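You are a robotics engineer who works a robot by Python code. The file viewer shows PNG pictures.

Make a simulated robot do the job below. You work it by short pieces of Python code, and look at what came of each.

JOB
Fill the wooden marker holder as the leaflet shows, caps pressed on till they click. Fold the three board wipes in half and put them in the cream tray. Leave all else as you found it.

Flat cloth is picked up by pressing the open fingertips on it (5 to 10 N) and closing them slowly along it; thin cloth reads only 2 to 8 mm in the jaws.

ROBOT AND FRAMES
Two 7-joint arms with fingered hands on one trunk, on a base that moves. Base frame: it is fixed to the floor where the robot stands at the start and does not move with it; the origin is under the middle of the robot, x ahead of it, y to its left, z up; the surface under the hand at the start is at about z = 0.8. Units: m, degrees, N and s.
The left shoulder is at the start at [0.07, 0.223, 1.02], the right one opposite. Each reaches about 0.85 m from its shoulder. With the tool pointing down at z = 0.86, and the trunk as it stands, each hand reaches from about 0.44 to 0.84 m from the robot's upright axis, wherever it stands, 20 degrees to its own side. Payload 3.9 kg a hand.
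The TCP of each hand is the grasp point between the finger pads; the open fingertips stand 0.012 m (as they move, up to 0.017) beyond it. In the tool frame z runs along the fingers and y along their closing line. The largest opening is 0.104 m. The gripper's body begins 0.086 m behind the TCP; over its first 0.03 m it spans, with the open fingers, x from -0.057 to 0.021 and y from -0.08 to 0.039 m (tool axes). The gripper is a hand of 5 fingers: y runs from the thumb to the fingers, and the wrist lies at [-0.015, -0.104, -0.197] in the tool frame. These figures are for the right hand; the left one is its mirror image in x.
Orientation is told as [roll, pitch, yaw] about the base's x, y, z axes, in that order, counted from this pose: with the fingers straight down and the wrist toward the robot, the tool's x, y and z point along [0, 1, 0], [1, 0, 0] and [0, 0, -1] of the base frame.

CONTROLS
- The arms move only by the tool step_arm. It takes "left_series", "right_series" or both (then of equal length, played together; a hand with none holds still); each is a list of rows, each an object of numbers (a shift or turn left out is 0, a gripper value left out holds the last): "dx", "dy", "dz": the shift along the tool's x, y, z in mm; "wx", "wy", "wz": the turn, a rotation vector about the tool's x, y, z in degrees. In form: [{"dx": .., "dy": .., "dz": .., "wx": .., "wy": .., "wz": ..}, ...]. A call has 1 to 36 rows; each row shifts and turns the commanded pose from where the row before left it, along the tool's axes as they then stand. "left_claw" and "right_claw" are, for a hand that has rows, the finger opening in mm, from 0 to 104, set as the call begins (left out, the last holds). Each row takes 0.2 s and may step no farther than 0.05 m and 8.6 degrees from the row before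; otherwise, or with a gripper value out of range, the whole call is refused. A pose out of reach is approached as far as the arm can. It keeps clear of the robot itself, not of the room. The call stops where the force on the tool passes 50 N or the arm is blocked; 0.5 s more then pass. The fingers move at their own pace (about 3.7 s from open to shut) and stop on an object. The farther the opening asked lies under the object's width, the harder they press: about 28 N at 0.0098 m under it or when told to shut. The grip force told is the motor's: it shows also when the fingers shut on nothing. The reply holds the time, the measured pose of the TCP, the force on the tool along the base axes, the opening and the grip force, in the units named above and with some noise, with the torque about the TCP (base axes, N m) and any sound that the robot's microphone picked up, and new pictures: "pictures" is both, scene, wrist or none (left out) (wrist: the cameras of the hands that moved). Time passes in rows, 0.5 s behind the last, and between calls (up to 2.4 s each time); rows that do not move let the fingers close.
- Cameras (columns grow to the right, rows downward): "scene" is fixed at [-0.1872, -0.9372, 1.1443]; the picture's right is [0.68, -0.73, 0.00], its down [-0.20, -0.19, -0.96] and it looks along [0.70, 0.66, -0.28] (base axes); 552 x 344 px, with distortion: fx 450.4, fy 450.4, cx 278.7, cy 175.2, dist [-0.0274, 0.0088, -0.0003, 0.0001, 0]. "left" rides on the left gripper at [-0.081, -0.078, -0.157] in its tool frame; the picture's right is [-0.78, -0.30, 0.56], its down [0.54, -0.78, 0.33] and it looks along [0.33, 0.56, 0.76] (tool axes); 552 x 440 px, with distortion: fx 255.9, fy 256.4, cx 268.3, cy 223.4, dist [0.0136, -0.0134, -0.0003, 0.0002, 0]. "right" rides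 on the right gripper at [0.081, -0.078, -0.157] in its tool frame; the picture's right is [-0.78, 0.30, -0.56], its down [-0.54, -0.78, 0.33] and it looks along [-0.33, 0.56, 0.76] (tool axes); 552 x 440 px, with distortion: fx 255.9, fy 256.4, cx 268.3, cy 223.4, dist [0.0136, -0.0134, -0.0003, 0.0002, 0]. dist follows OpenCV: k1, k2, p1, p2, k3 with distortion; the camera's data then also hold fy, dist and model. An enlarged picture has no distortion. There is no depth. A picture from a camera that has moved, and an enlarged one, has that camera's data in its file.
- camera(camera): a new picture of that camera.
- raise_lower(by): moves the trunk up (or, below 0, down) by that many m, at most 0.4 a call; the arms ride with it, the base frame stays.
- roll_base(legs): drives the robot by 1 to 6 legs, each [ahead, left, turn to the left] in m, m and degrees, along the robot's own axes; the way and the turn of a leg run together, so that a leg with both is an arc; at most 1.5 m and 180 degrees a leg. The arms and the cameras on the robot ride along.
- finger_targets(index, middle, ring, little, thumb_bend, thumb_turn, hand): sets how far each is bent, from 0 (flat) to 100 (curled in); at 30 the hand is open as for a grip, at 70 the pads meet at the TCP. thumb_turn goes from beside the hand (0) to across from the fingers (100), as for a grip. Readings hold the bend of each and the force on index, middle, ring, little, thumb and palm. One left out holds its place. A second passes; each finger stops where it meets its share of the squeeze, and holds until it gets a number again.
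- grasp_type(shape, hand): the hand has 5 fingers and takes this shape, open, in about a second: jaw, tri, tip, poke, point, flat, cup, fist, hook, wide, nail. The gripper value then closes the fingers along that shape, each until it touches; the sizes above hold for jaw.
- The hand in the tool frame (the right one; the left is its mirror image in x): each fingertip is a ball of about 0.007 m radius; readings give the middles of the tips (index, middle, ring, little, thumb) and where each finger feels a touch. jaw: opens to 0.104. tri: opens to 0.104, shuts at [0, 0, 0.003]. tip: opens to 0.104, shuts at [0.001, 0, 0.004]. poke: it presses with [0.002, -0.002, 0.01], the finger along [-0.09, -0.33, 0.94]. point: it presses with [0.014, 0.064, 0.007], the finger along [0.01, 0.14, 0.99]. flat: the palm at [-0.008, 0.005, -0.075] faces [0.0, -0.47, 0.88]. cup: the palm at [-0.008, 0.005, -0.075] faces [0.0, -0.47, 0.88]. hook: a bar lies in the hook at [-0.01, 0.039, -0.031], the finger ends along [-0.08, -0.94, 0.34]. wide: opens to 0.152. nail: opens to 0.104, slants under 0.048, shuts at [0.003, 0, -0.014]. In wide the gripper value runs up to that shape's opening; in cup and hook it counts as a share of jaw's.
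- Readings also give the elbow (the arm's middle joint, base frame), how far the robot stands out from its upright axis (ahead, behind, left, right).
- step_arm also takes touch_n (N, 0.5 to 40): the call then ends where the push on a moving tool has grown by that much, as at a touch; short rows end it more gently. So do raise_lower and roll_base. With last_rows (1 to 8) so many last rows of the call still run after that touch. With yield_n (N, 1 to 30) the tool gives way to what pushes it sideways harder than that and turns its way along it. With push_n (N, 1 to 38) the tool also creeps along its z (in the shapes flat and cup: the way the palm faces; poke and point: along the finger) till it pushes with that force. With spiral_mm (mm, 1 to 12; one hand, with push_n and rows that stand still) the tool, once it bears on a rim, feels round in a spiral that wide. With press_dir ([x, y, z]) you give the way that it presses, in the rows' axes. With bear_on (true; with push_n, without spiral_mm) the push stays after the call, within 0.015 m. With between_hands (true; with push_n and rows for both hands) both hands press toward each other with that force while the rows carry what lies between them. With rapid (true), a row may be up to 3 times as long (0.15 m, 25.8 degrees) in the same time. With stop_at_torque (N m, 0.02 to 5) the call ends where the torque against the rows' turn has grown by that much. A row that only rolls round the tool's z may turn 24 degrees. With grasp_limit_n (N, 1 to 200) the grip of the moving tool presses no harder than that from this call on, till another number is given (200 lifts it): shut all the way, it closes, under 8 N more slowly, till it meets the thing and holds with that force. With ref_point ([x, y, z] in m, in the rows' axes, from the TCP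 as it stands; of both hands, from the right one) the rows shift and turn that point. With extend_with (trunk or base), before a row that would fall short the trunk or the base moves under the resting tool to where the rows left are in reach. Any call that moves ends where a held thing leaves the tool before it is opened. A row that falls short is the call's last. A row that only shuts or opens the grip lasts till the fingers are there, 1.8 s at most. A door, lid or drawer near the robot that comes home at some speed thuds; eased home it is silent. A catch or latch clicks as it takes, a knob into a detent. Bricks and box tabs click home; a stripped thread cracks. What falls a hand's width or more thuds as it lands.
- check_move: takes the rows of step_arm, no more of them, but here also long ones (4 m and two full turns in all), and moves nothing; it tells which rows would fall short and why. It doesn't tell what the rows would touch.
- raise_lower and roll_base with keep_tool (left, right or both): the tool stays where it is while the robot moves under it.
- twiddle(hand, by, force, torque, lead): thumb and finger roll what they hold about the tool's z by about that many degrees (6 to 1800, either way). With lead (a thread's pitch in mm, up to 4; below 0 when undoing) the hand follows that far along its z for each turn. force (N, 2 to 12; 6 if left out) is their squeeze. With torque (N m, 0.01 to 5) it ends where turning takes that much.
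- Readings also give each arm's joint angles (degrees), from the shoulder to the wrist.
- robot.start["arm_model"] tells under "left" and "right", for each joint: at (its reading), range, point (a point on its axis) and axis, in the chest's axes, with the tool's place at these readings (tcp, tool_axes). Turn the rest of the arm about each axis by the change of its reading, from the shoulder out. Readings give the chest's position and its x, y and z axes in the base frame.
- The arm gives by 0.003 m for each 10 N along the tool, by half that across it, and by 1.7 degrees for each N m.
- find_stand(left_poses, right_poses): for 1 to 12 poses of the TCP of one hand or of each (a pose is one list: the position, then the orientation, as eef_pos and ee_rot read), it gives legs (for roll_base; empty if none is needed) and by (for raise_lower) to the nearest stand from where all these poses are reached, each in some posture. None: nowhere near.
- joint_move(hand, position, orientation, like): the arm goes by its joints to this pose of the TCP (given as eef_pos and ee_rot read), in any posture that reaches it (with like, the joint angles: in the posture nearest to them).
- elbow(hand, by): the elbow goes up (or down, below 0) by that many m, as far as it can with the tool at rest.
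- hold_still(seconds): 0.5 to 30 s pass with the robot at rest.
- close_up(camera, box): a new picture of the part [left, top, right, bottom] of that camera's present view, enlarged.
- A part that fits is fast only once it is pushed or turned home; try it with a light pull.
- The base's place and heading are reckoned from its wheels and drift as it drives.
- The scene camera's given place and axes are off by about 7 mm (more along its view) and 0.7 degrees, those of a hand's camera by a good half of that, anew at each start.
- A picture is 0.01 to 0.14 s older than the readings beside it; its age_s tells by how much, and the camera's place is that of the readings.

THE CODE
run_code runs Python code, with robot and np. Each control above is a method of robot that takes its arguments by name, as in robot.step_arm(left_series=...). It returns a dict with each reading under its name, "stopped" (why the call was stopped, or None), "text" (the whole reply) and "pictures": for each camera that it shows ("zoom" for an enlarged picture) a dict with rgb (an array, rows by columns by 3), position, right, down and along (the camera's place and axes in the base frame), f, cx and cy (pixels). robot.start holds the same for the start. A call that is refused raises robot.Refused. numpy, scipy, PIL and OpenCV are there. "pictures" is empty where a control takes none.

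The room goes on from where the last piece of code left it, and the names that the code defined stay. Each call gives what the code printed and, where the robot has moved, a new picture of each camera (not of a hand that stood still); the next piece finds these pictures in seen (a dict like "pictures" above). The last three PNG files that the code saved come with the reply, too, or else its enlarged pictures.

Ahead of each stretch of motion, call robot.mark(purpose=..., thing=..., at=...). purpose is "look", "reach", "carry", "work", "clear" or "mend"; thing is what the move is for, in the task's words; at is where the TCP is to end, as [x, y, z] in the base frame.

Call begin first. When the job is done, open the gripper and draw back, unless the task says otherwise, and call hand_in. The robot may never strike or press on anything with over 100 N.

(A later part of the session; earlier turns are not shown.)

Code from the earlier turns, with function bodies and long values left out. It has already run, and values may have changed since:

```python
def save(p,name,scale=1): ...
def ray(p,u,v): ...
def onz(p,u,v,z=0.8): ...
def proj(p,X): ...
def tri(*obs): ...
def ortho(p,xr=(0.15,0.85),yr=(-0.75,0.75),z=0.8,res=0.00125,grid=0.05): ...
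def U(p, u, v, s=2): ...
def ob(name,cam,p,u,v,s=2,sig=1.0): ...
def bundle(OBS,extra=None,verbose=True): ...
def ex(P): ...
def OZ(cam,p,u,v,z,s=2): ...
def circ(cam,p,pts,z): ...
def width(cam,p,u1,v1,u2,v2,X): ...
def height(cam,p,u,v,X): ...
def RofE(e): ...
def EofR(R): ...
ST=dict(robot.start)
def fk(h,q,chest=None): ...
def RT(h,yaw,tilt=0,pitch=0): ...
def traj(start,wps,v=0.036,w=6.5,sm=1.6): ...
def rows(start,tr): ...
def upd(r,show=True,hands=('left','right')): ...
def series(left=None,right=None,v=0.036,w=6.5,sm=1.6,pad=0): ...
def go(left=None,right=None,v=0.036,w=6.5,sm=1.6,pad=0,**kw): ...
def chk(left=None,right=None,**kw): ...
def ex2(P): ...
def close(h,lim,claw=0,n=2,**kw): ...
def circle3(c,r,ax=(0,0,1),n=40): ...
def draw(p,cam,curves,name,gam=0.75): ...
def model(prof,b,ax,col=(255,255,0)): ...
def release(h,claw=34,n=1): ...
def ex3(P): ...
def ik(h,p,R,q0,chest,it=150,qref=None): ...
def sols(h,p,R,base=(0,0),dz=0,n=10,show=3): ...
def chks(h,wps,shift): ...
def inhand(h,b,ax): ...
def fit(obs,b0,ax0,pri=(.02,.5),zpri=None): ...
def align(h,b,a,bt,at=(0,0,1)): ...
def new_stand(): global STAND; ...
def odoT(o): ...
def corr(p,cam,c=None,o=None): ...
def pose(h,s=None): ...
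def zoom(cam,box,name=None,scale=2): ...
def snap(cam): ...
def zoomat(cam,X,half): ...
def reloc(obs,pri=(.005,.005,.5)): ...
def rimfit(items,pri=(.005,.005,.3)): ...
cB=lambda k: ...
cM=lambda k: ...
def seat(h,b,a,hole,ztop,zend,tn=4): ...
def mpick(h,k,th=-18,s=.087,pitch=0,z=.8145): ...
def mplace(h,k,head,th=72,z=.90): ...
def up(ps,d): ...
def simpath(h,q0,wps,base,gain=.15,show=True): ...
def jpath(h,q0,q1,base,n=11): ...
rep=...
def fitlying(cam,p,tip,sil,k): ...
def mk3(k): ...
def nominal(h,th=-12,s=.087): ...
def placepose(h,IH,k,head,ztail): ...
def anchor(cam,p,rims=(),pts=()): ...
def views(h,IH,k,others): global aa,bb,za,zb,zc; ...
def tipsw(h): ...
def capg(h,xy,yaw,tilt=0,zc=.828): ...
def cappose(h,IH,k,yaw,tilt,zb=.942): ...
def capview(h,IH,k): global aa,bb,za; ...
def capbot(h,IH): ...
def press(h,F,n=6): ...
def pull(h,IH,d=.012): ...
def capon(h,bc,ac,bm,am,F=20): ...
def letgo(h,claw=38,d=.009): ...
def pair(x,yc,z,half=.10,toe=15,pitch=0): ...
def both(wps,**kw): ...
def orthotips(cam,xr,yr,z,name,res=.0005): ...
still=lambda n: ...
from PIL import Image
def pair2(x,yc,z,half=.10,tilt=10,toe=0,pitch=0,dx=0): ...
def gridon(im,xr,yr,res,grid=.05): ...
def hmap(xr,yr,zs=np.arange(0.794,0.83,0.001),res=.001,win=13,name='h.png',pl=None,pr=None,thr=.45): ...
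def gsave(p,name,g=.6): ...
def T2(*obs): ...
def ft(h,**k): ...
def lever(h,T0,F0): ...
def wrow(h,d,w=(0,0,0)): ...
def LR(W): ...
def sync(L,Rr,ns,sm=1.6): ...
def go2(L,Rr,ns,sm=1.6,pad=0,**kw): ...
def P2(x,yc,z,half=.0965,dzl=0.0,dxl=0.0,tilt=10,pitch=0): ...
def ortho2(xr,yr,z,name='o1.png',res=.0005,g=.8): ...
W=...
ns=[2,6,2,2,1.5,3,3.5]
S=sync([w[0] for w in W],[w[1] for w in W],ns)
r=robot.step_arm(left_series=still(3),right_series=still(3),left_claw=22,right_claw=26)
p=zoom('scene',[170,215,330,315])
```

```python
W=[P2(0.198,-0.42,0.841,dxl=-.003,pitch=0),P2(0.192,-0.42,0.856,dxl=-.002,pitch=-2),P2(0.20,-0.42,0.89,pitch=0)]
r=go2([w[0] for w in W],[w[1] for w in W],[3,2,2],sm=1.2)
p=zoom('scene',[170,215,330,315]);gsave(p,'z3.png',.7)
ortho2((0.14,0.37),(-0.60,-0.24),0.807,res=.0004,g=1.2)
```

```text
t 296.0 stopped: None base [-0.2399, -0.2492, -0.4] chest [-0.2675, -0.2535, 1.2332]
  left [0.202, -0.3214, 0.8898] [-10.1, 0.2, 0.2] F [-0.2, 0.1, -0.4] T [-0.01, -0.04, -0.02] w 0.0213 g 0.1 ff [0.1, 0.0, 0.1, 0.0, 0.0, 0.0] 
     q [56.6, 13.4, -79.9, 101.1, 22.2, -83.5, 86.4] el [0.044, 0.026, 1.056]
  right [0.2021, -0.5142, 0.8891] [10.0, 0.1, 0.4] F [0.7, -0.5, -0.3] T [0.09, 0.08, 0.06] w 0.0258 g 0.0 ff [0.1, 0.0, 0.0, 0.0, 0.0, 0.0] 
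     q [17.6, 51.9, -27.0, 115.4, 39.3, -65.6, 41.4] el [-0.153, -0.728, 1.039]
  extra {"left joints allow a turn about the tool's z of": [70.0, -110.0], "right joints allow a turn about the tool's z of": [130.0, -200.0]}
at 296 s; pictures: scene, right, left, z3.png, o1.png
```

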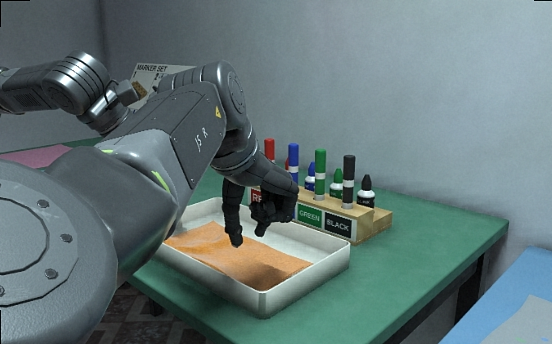

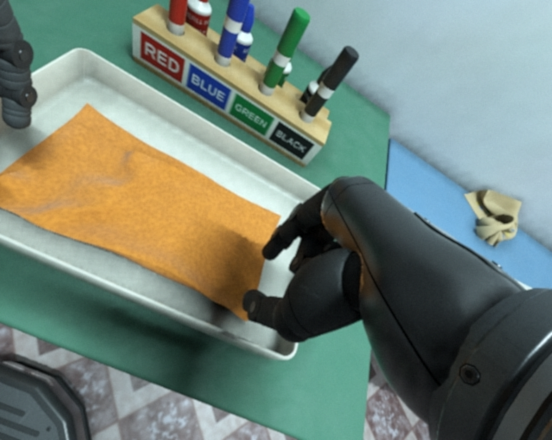

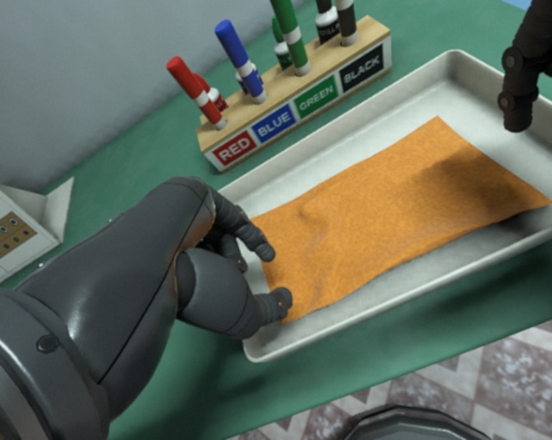

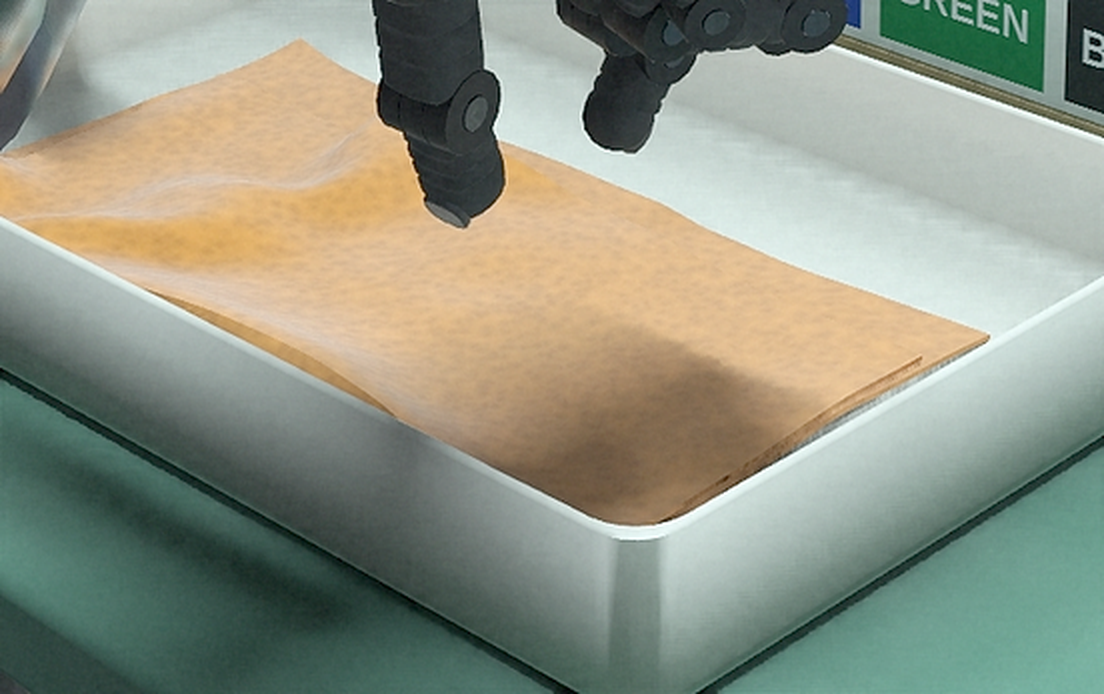

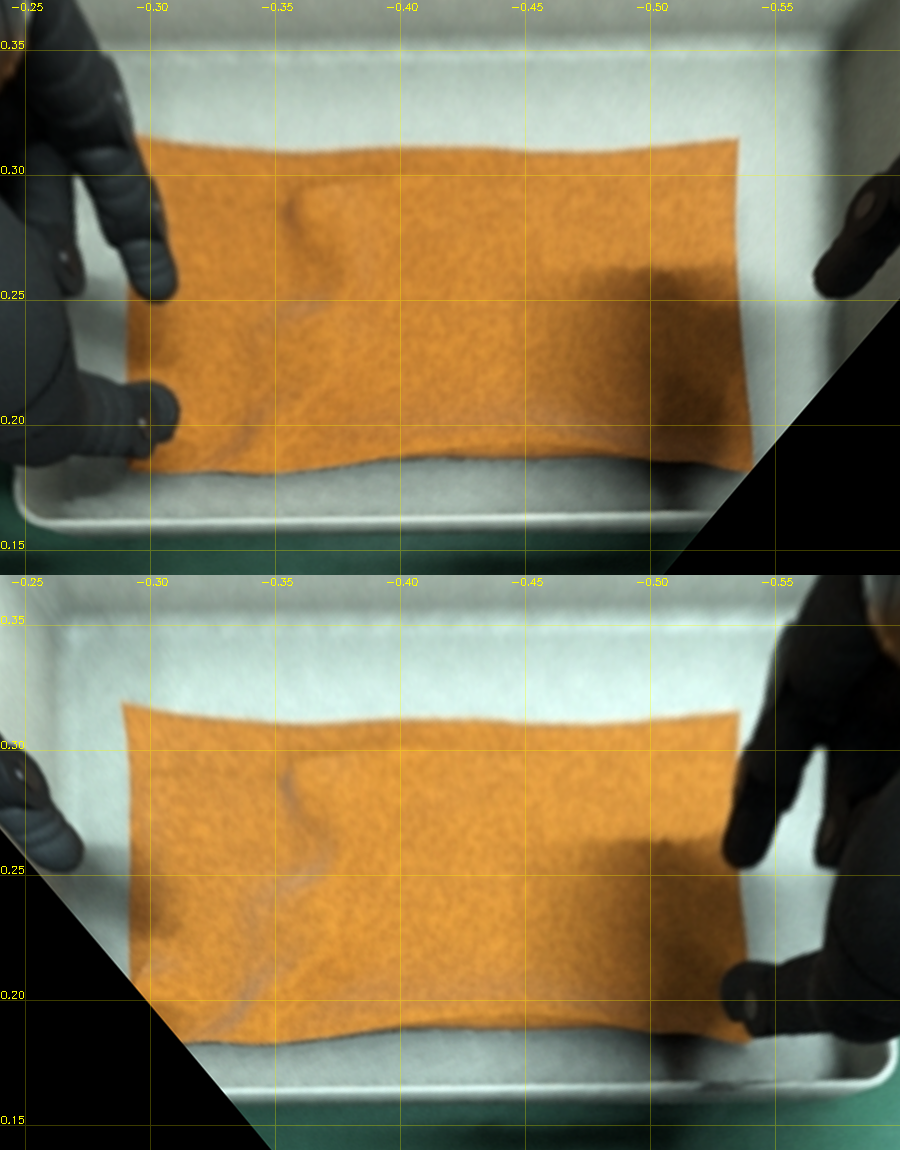

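```python
zs_=p
print('top R',OZ('scene',zs_,921,358,0.809),'bottom R',OZ('scene',zs_,990,338,0.807),'L',OZ('scene',zs_,301,40,0.807))
zr=zoom('right',[30,90,190,218]);gsave(zr,'z1.png',1.3)
zl=zoom('left',[340,100,500,228]);gsave(zl,'z2.png',1.3)
p=zoom('scene',[165,212,245,262]);gsave(p,'z3.png',1.2)
```

```text
top R [ 0.2931 -0.5353  0.809 ] bottom R [ 0.3137 -0.5383  0.807 ] L [ 0.3179 -0.288   0.807 ]
at 296 s; pictures: z1.png, z2.png, z3.png
```

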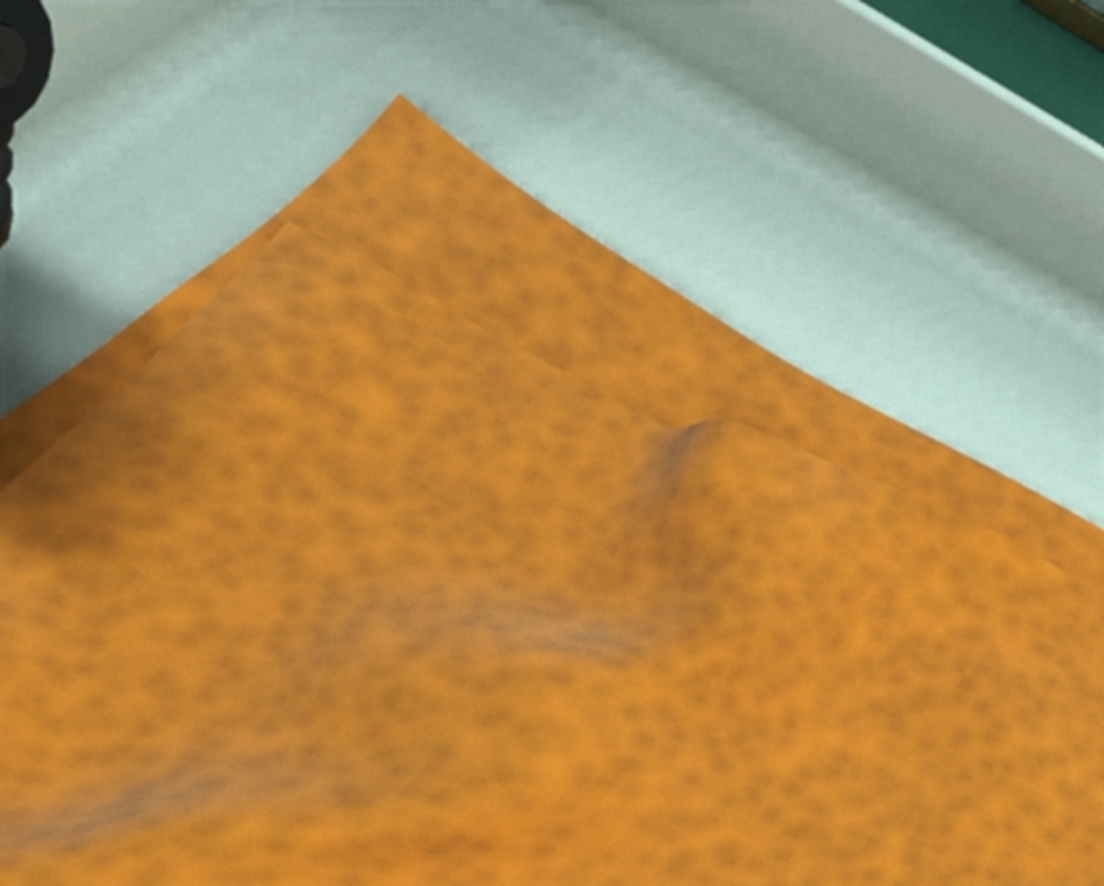

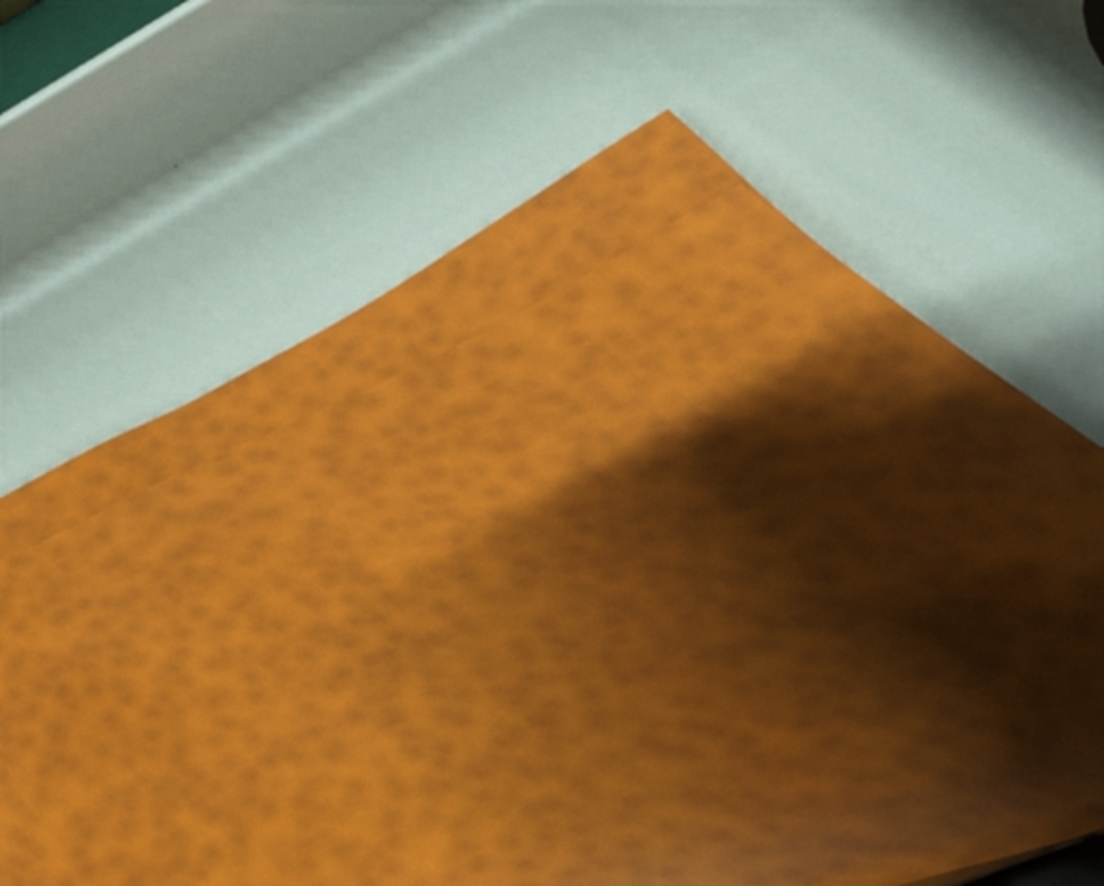

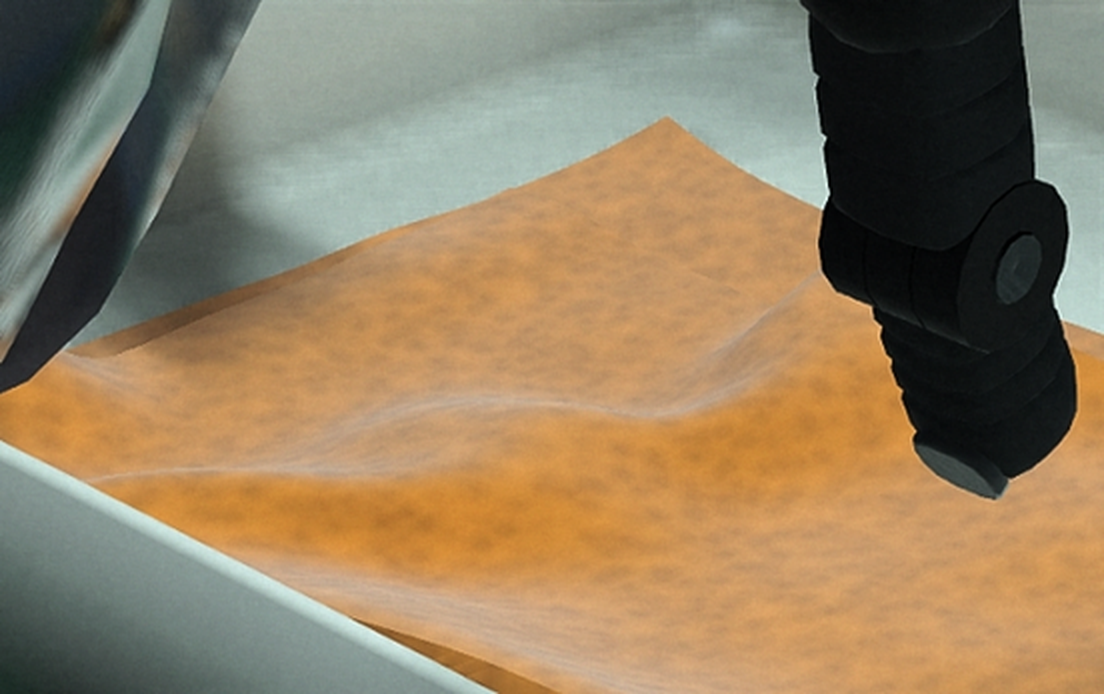

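```python
print('top L',OZ('right',zr,292,222,0.809),'bottom L',OZ('right',zr,401,95,0.807))
robot.mark(purpose='work',thing='orange board wipe',at=[0.315,-0.515,0.821])
def HP(xl,yl,zl,xr_,yr_,zr_,pitch=0,tilt=10): return (np.array([xl,yl,zl]),RT('left',0,tilt,pitch)),(np.array([xr_,yr_,zr_]),RT('right',0,tilt,pitch))
W=[HP(0.275,-0.317,0.858,0.28,-0.514,0.858,pitch=5),HP(0.289,-0.316,0.835,0.296,-0.514,0.835,pitch=5),HP(0.289,-0.316,0.8235,0.296,-0.514,0.8235,pitch=5)]
r=go2([w[0] for w in W],[w[1] for w in W],[3,1.5,2],sm=1.2)
B0={h:(np.array(ST[h+'_ft_force']),np.array(ST[h+'_wrist_torque'])) for h in('left','right')}
tipsw('left');tipsw('right')
d=[0,0,1.]
r=robot.step_arm(left_series=still(4),right_series=still(4),push_n=1.5);upd(r)
for h in('left','right'): lever(h,B0[h][1],B0[h][0]);tipsw(h)
p=zoom('scene',[240,235,320,285]);gsave(p,'z3.png',.8)
```

```text
top L [ 0.287  -0.2958  0.809 ] bottom L [ 0.3192 -0.2891  0.807 ]
t 297.9 stopped: None base [-0.2399, -0.2492, -0.4] chest [-0.2667, -0.2534, 1.2322]
  left [0.2899, -0.3141, 0.8231] [-10.0, -5.1, 1.0] F [-0.4, 0.1, 0.0] T [0.0, -0.05, -0.02] w 0.0213 g 0.1 ff [0.1, 0.0, 0.0, 0.1, 0.0, 0.1] 
     q [54.9, 10.0, -81.6, 78.8, 15.6, -64.3, 83.4] el [0.04, 0.007, 1.045]
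  right [0.2986, -0.5115, 0.8237] [10.0, -5.2, -0.7] F [0.6, -0.4, -0.3] T [0.07, 0.07, 0.05] w 0.0258 g 0.1 ff [0.0, 0.0, 0.0, 0.0, 0.0, 0.0] 
     q [25.4, 38.7, -32.3, 90.8, 32.7, -51.9, 32.4] el [-0.105, -0.672, 1.002]
  extra {"left joints allow a turn about the tool's z of": [50.0, -70.0], "right joints allow a turn about the tool's z of": [150.0, -110.0]}
left [ 0.2888 -0.3165  0.8231] [array([ 0.3072, -0.3166,  0.8209]), array([ 0.2803, -0.3001,  0.8671]), array([ 0.2698, -0.3171,  0.8188])]
right [ 0.297  -0.5139  0.8237] [array([ 0.3172, -0.5132,  0.8215]), array([ 0.2889, -0.5311,  0.8675]), array([ 0.2773, -0.5132,  0.8184])]
t 299.1 stopped: None base [-0.2399, -0.2492, -0.4] chest [-0.2667, -0.2534, 1.2322]
  left [0.2905, -0.3142, 0.8207] [-10.0, -5.1, 1.0] F [-0.6, 0.0, -0.1] T [0.0, -0.07, 0.0] w 0.0213 g 0.1 ff [0.0, 0.0, 0.0, 0.1, 0.0, 0.0] 
     q [54.8, 9.8, -81.6, 78.4, 15.4, -64.0, 83.4] el [0.04, 0.006, 1.044]
  right [0.2984, -0.5113, 0.8216] [10.0, -5.2, -0.7] F [0.4, -0.4, 0.1] T [0.05, 0.06, 0.05] w 0.0258 g 0.1 ff [0.0, 0.0, 0.1, 0.0, 0.0, 0.1] 
     q [25.3, 38.6, -32.3, 90.6, 32.5, -51.7, 32.4] el [-0.105, -0.672, 1.001]
  extra {'left_mean force': [-0.45, 0.11, -0.25], 'right_mean force': [0.55, -0.31, 0.04], "left joints allow a turn about the tool's z of": [50.0, -70.0], "right joints allow a turn about the tool's z of": [150.0, -110.0]}
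left dF [-0.2 -0.1 -0.1] dT [ 0.   -0.02  0.02] load at x = 0.0444
left [ 0.2894 -0.3166  0.8207] [array([ 0.3078, -0.3167,  0.8185]), array([ 0.2809, -0.3002,  0.8647]), array([ 0.2704, -0.3172,  0.8164])]
right dF [-0.2  0.   0.4] dT [-0.02 -0.01  0.  ] load at x = 0.0244
right [ 0.2968 -0.5137  0.8216] [array([ 0.317 , -0.513 ,  0.8194]), array([ 0.2887, -0.5309,  0.8654]), array([ 0.2771, -0.513 ,  0.8163])]
at 299 s; pictures: scene, right, left, z3.png
```

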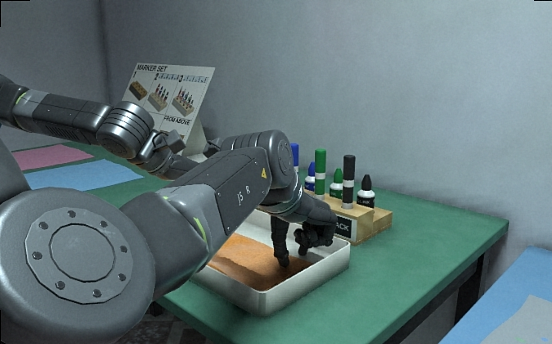

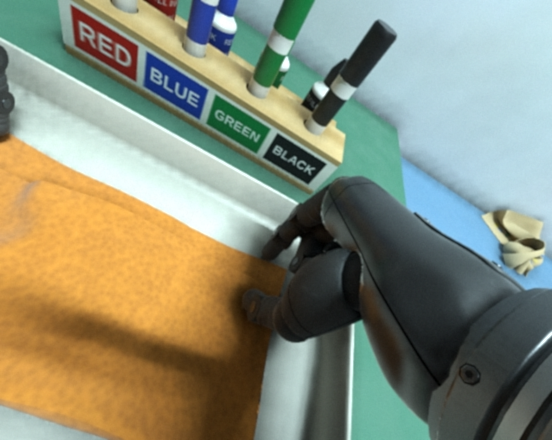

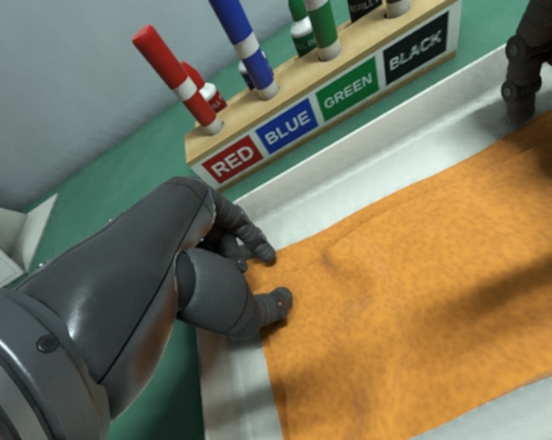

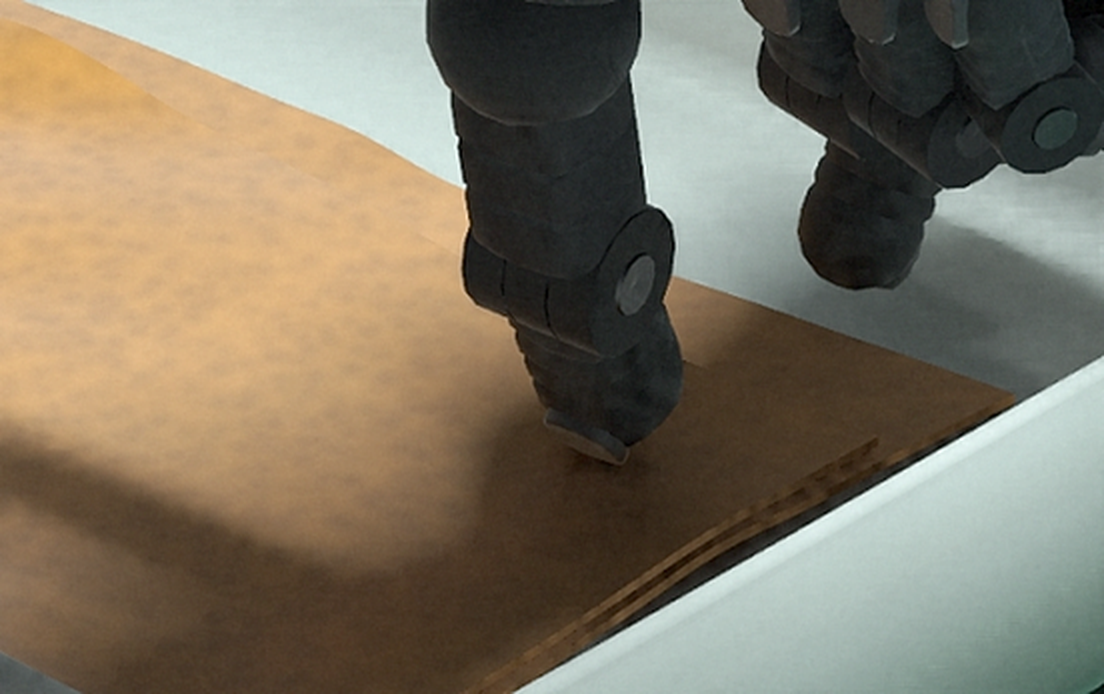

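```python
r=robot.step_arm(left_series=still(3),right_series=still(3),push_n=1.8);upd(r)
for h in('left','right'): lever(h,B0[h][1],B0[h][0]);tipsw(h)
ok=all(ST[h+'_ft_force'][2]-B0[h][0][2]>0.6 for h in('left','right'))
print(ok)
if ok:
    r=robot.step_arm(left_series=[wrow('left',[0.0083,0.001,0])]*3,right_series=[wrow('right',[0.0057,0,0])]*3);upd(r)
    for h in('left','right'): lever(h,B0[h][1],B0[h][0]);tipsw(h)
p=zoom('scene',[240,235,320,285]);gsave(p,'z3.png',.8)
ortho2((0.14,0.37),(-0.60,-0.24),0.807,res=.0004,g=1.2)
```

```text
t 300.2 stopped: None base [-0.2399, -0.2492, -0.4] chest [-0.2674, -0.2533, 1.2322]
  left [0.2906, -0.3145, 0.8195] [-10.0, -5.0, 1.0] F [-0.9, 0.3, 1.9] T [0.0, -0.03, -0.02] w 0.0213 g 0.1 ff [0.0, 0.1, 0.0, 0.1, 0.0, 0.1] 
     q [54.7, 9.7, -81.6, 77.9, 15.4, -63.7, 83.4] el [0.039, 0.005, 1.044]
  right [0.298, -0.511, 0.8203] [10.0, -5.2, -0.7] F [0.4, -0.7, 2.1] T [0.03, 0.11, 0.04] w 0.0261 g 0.1 ff [0.0, 0.0, 0.0, 0.1, 0.0, 0.0] 
     q [25.2, 38.4, -32.4, 90.4, 32.5, -51.5, 32.3] el [-0.105, -0.671, 1.0]
  extra {'left_mean force': [-0.63, 0.16, 0.62], 'right_mean force': [0.37, -0.54, 0.92], "left joints allow a turn about the tool's z of": [50.0, -70.0], "right joints allow a turn about the tool's z of": [150.0, -110.0]}
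left dF [-0.5  0.2  1.9] dT [0.   0.02 0.  ] load at x = -0.0076
left [ 0.2895 -0.3169  0.8195] [array([ 0.3079, -0.317 ,  0.8173]), array([ 0.2811, -0.3005,  0.8635]), array([ 0.2705, -0.3175,  0.8152])]
right dF [-0.2 -0.3  2.4] dT [-0.04  0.04 -0.01] load at x = -0.0157
right [ 0.2964 -0.5134  0.8203] [array([ 0.3166, -0.5127,  0.8181]), array([ 0.2883, -0.5306,  0.8641]), array([ 0.2765, -0.5124,  0.8151])]
True
t 301.3 stopped: None base [-0.2399, -0.2492, -0.4] chest [-0.2675, -0.2533, 1.2322]
  left [0.3151, -0.3116, 0.8192] [-10.0, -5.0, 0.9] F [-0.9, -0.2, 2.1] T [-0.02, -0.01, -0.01] w 0.0216 g 0.1 ff [0.0, 0.0, 0.0, 0.0, 0.0, 0.0] 
     q [55.9, 8.2, -80.5, 72.1, 17.5, -60.0, 80.3] el [0.044, -0.004, 1.049]
  right [0.3159, -0.5106, 0.8203] [10.0, -5.1, -0.7] F [-0.7, -0.5, 3.6] T [0.06, 0.13, 0.05] w 0.027 g 0.0 ff [0.0, 0.0, 0.0, 0.0, 0.0, 0.0] 
     q [28.3, 36.6, -33.1, 86.0, 33.6, -51.0, 30.1] el [-0.091, -0.662, 1.002]
  extra {"left joints allow a turn about the tool's z of": [50.0, -70.0], "right joints allow a turn about the tool's z of": [140.0, -100.0]}
left dF [-0.5 -0.3  2.1] dT [-0.02  0.04  0.01] load at x = -0.0164
left [ 0.314  -0.3141  0.8192] [array([ 0.3324, -0.3142,  0.817 ]), array([ 0.3056, -0.2977,  0.8632]), array([ 0.2947, -0.3159,  0.8148])]
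right dF [-1.3 -0.1  3.9] dT [-0.01  0.06  0.  ] load at x = -0.0117
right [ 0.3143 -0.5131  0.8203] [array([ 0.3345, -0.5124,  0.8181]), array([ 0.3062, -0.5302,  0.8642]), array([ 0.293 , -0.5116,  0.8161])]
at 301 s; pictures: scene, right, left, z3.png, o1.png
```

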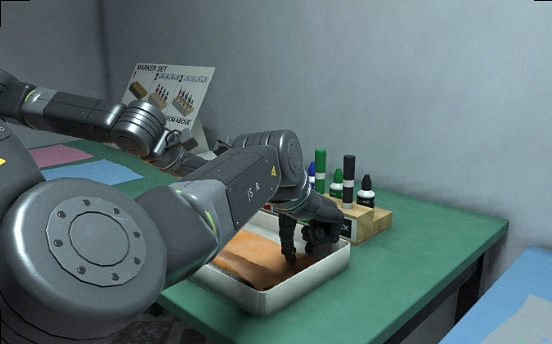

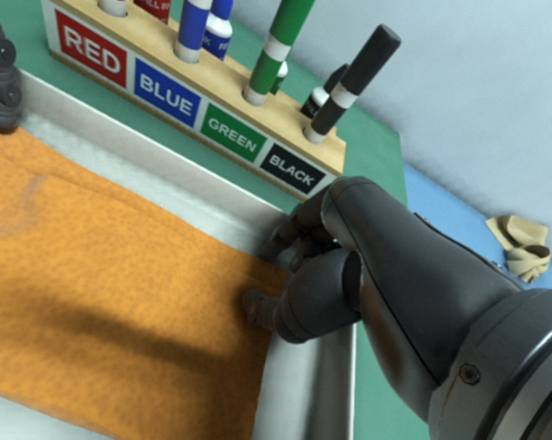

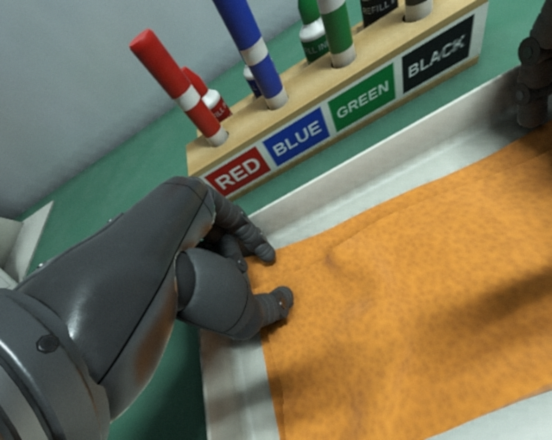

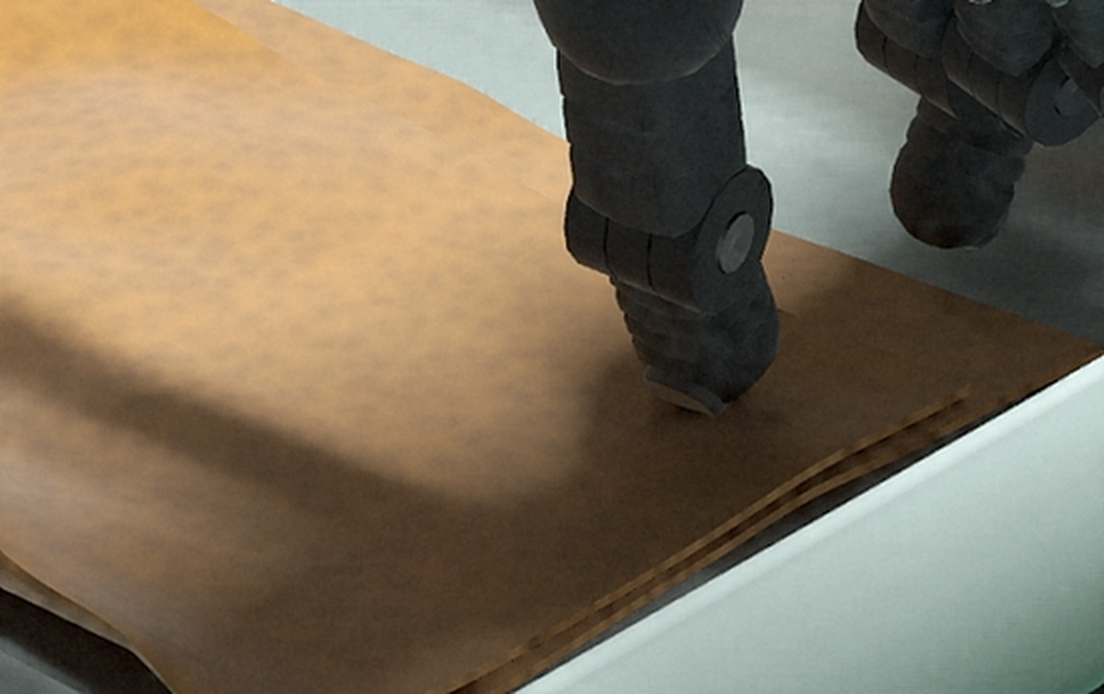

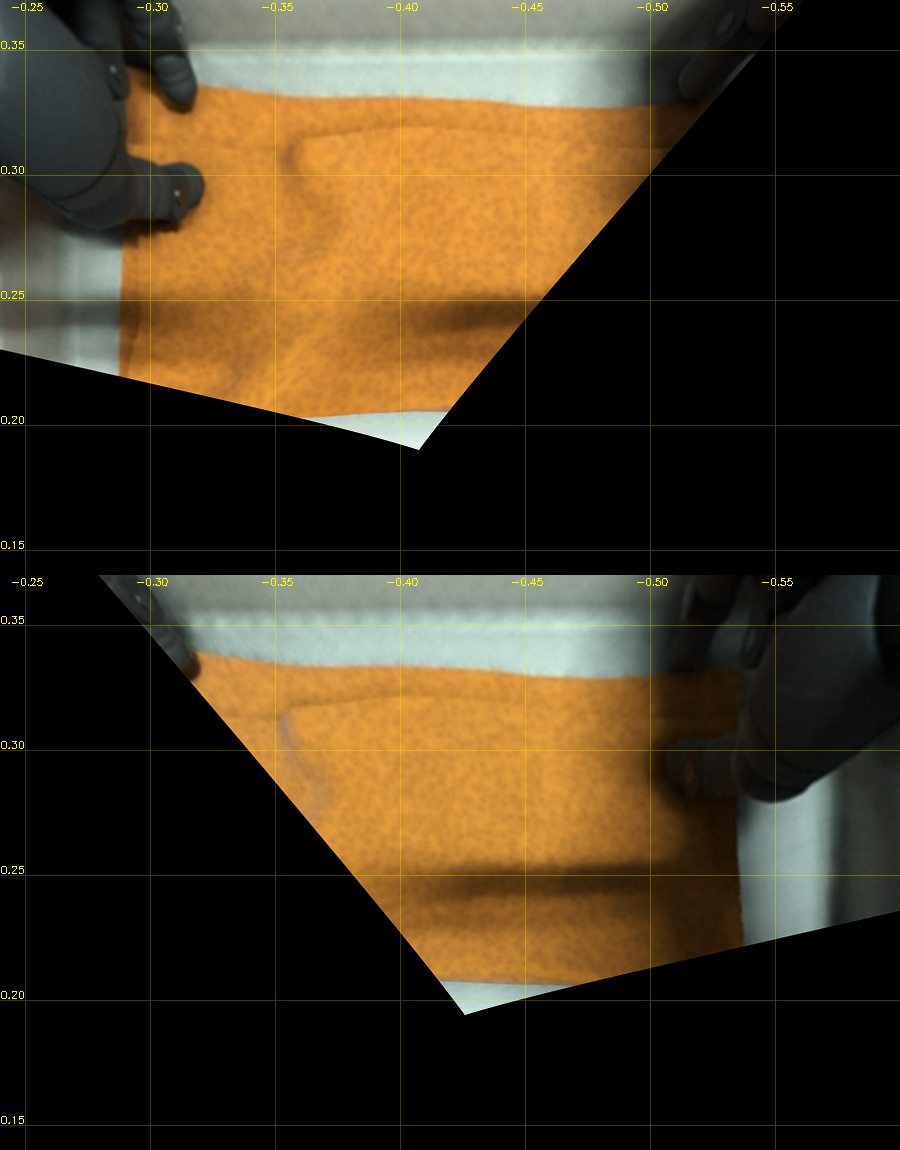

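```python
def fs(W):
    L=[list(rep(*w[0])[0])+list(rep(*w[0])[1]) for w in W];Rr=[list(rep(*w[1])[0])+list(rep(*w[1])[1]) for w in W]
    r=robot.find_stand(left_poses=[[float(a) for a in x] for x in L],right_poses=[[float(a) for a in x] for x in Rr]);print(r['text']);return r
blue=[P2(0.27,0.21,0.8135),P2(0.27,0.21,0.97)]
tray=[P2(0.345,-0.42,0.96),P2(0.22,-0.42,0.835,pitch=12),P2(0.195,-0.42,0.86)]
pink=[P2(0.275,0.503,0.8135),P2(0.275,0.503,0.97)]
fs(blue);fs(blue+tray);fs(pink)
for by in(-0.105,0.04):
    print('base y',by)
    for h,k in(('left',0),('right',1)):
        print(h);simpath(h,ST[h+'_joint angles'],[w[k] for w in [P2(0.27,by,0.97)]+blue+[P2(0.27,by,0.97)]+(tray if by<0 else [])],(-0.24,by))
```

```text
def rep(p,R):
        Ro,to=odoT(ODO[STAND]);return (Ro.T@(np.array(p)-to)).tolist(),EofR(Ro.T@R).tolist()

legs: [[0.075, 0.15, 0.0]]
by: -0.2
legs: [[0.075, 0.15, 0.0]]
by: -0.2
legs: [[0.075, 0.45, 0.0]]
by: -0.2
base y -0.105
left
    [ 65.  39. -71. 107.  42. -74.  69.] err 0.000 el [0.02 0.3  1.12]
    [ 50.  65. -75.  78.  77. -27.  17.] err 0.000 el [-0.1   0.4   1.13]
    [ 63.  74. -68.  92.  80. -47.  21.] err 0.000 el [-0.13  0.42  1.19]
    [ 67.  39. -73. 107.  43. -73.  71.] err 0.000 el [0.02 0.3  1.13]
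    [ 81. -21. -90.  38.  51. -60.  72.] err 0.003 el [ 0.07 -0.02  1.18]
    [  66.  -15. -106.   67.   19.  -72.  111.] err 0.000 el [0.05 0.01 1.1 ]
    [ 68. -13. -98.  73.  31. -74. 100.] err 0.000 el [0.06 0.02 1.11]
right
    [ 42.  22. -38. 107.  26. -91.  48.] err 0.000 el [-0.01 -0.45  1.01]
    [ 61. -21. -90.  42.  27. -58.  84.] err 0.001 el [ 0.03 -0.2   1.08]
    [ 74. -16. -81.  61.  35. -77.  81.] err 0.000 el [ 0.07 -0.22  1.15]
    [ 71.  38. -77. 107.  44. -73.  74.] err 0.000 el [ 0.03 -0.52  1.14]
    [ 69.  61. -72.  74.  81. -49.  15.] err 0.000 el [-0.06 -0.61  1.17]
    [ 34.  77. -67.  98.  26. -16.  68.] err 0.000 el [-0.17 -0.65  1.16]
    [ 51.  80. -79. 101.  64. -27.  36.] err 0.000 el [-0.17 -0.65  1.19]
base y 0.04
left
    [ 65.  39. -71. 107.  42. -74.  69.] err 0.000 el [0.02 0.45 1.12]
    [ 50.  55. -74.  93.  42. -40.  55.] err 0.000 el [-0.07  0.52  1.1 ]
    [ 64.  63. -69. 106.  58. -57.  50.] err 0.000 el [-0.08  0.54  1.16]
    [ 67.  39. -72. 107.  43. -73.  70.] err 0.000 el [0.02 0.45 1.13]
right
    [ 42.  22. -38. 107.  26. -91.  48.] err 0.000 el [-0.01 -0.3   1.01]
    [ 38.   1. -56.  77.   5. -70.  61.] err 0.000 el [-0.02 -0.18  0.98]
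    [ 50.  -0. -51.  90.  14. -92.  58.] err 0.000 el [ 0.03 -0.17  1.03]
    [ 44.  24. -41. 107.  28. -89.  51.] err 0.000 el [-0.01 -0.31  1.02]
at 301 s; pictures: scene
```

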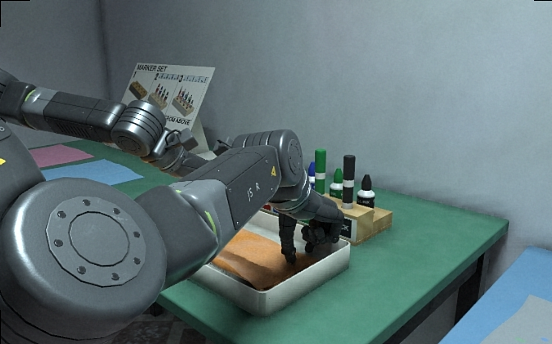

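```python
robot.mark(purpose='clear',thing='orange board wipe',at=[0.30,-0.51,0.90])
pl,Rl=pose('left');pr,Rr=pose('right')
W=[((pl+[-0.001,0,0.035],Rl),(pr+[-0.001,0,0.035],Rr)),P2(0.29,-0.40,0.905,half=.098)]
r=go2([w[0] for w in W],[w[1] for w in W],[2,2],sm=1.2)
ortho2((0.14,0.37),(-0.60,-0.24),0.807,res=.0005,g=1.2,name='o0.png')
robot.mark(purpose='reach',thing='blue board wipe',at=[0.27,0.112,0.91])
W=[P2(0.27,-0.079,0.91,half=.098)]
r=go2([w[0] for w in W],[w[1] for w in W],[8],left_claw=60,right_claw=60)
r=robot.roll_base(legs=[[0,0.289,0]]);upd(r);new_stand()
ortho2((0.10,0.44),(0.04,0.38),0.802,res=.0006,g=1.0)
```

```text
t 303.0 stopped: None base [-0.2399, -0.2492, -0.4] chest [-0.2664, -0.2533, 1.2323]
  left [0.291, -0.2997, 0.9039] [-9.9, 0.1, 0.4] F [-0.3, 0.0, -0.3] T [0.0, -0.06, -0.02] w 0.0216 g 0.2 ff [0.0, 0.1, 0.0, 0.1, 0.0, 0.0] 
     q [62.3, 13.3, -76.3, 86.4, 29.7, -73.8, 76.4] el [0.061, 0.025, 1.084]
  right [0.2911, -0.4957, 0.9041] [9.9, -0.2, -0.1] F [0.6, -0.6, -0.2] T [0.1, 0.07, 0.06] w 0.027 g 0.0 ff [0.0, 0.0, 0.0, 0.0, 0.0, 0.1] 
     q [33.4, 40.1, -31.5, 98.8, 39.1, -69.4, 34.4] el [-0.077, -0.679, 1.026]
  extra {"left joints allow a turn about the tool's z of": [120.0, -90.0], "right joints allow a turn about the tool's z of": [160.0, -130.0]}
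t 306.3 stopped: None base [-0.2399, -0.2492, -0.4] chest [-0.2668, -0.2496, 1.2325]
  left [0.2701, 0.0207, 0.909] [-9.9, 0.1, 0.4] F [-0.1, 0.2, -0.2] T [-0.03, -0.02, -0.03] w 0.0597 g 0.1 ff [0.0, 0.0, 0.0, 0.0, 0.0, 0.1] 
     q [56.5, 61.0, -69.8, 103.2, 50.4, -51.4, 53.1] el [-0.076, 0.248, 1.141]
  right [0.2703, -0.1738, 0.9101] [10.1, 0.3, 0.5] F [0.4, -0.2, 0.4] T [0.01, 0.09, 0.03] w 0.0585 g 0.0 ff [0.0, 0.1, 0.1, 0.0, 0.1, 0.0] 
     q [43.7, 0.1, -51.9, 86.9, 10.2, -83.9, 57.0] el [0.004, -0.461, 1.0029]
  extra {"left joints allow a turn about the tool's z of": [180.0, -150.0], "right joints allow a turn about the tool's z of": [50.0, -130.0]}
t 309.3 stopped: None base [-0.2401, 0.0442, -0.1] chest [-0.2663, 0.0456, 1.2325]
  left [0.2695, 0.319, 0.909] [-10.1, -0.2, 0.7] F [-0.3, 0.1, -0.4] T [-0.02, -0.07, -0.02] w 0.0597 g 0.1 ff [0.0, 0.0, 0.1, 0.0, 0.1, 0.0] 
     q [56.3, 61.1, -69.7, 103.2, 50.1, -51.0, 53.2] el [-0.079, 0.544, 1.14]
  right [0.2705, 0.1242, 0.9102] [10.1, 0.3, 0.8] F [0.4, -0.8, 0.4] T [0.11, 0.09, 0.07] w 0.0585 g 0.1 ff [0.0, 0.0, 0.0, 0.0, 0.1, 0.0] 
     q [43.7, 0.2, -51.8, 87.0, 10.2, -83.9, 57.0] el [0.006, -0.165, 1.003]
at 309 s; pictures: scene, right, left, o0.png, o1.png
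```

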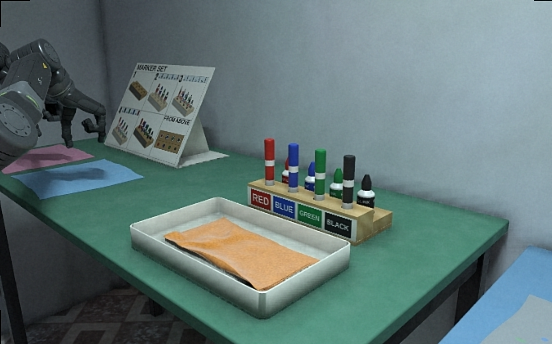

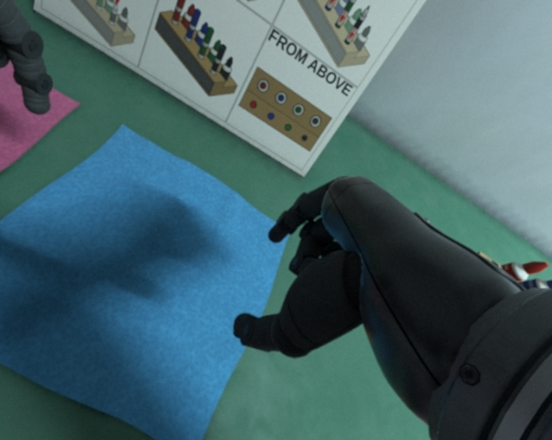

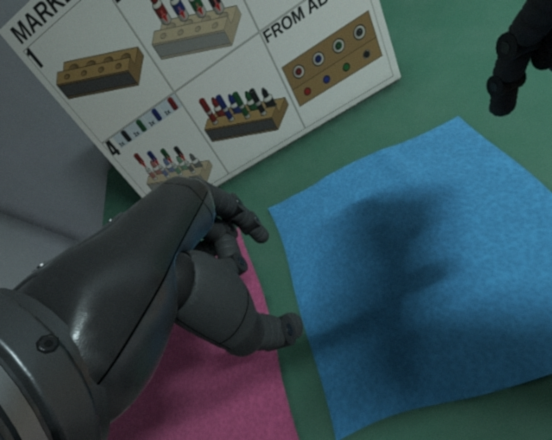

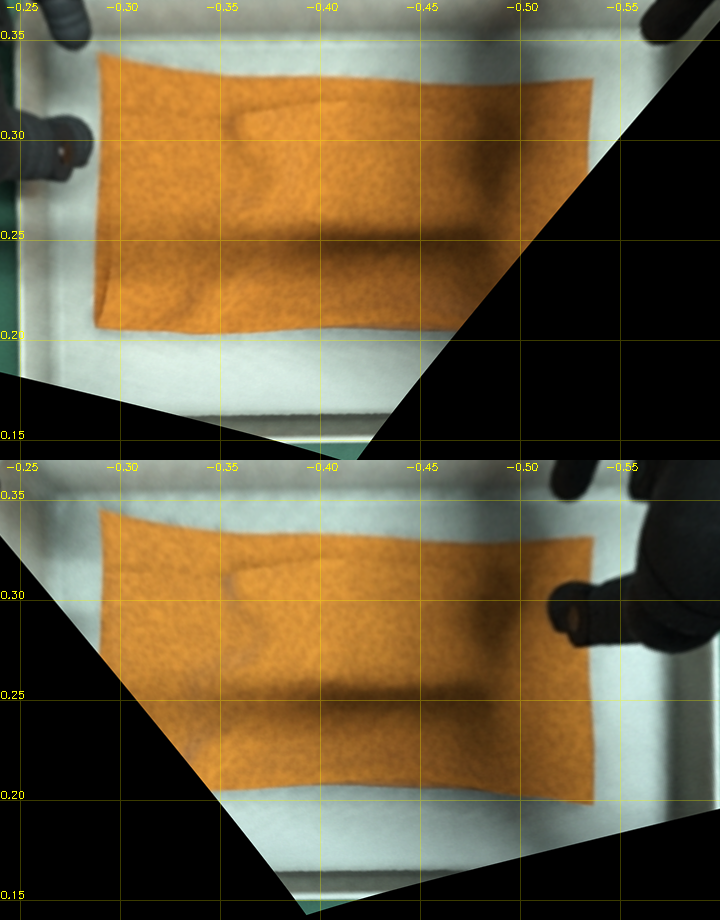

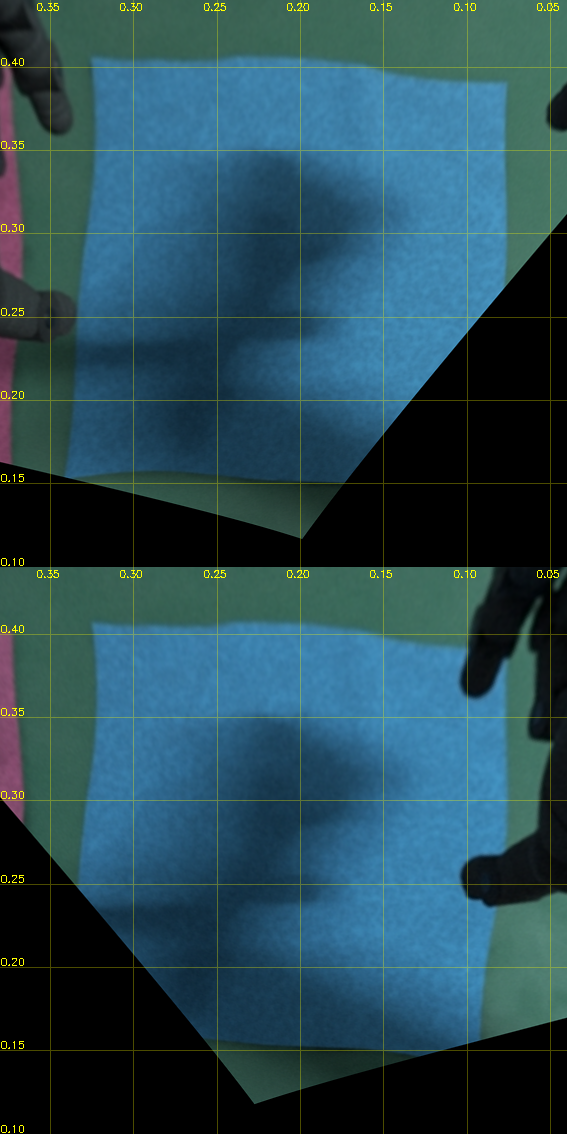

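```python
def mask_edges(color,xr,yr,z=0.802,res=.0005):
    out={}
    for cam in('left','right','scene'):
        if cam=='scene': p=zoomat('scene',np.array([np.mean(xr),np.mean(yr),z]),90);q=corr(p,'scene')
        else: q=corr(snap(cam),cam)
        out[cam]=ortho(q,xr=xr,yr=yr,z=z,res=res,grid=0).astype(float)
    return out
def colmask(im,color):
    r,g,b=im[...,0],im[...,1],im[...,2]
    return (b>1.12*g)&(b>1.4*r) if color=='blue' else (r>1.25*g)
def report(color,xr,yr,ys,xs,res=.0005):
    O=mask_edges(color,xr,yr,res=res)
    for cam,im in O.items():
        M=colmask(im,color)
        for y in ys:
            k=np.where(M[:,int((yr[1]-y)/res)])[0]
            if len(k): print(cam,'y',y,'far %.4f near %.4f'%(xr[1]-k[0]*res,xr[1]-(k[-1]+1)*res))
        for x in xs:
            k=np.where(M[int((xr[1]-x)/res),:])[0]
            if len(k): print(cam,'x',x,'left %.4f right %.4f'%(yr[1]-k[0]*res,yr[1]-(k[-1]+1)*res))
    Image.fromarray(np.hstack([gridon(np.ascontiguousarray(O[c].astype('u1')),xr,yr,res) for c in('scene',)])).save('o2.png')
report('blue',(0.10,0.44),(0.04,0.36),[0.306,0.25,0.2,0.15,0.102],[0.275])
```

```text
left y 0.306 far 0.4040 near 0.1565
left y 0.25 far 0.4040 near 0.1550
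left y 0.2 far 0.4050 near 0.1510
left y 0.15 far 0.3970 near 0.1795
left y 0.102 far 0.3910 near 0.2375
left x 0.275 left 0.3315 right 0.0770
right y 0.306 far 0.4050 near 0.2145
right y 0.25 far 0.4050 near 0.1560
right y 0.2 far 0.4060 near 0.1520
right y 0.15 far 0.3980 near 0.1495
right y 0.102 far 0.3915 near 0.1530
right x 0.275 left 0.3310 right 0.0440
scene y 0.306 far 0.4000 near 0.1535
scene y 0.25 far 0.4040 near 0.1525
scene y 0.2 far 0.4020 near 0.1490
scene y 0.15 far 0.3940 near 0.1460
scene y 0.102 far 0.3885 near 0.1375
scene x 0.275 left 0.3340 right 0.0760
at 309 s; pictures: o2.png
```

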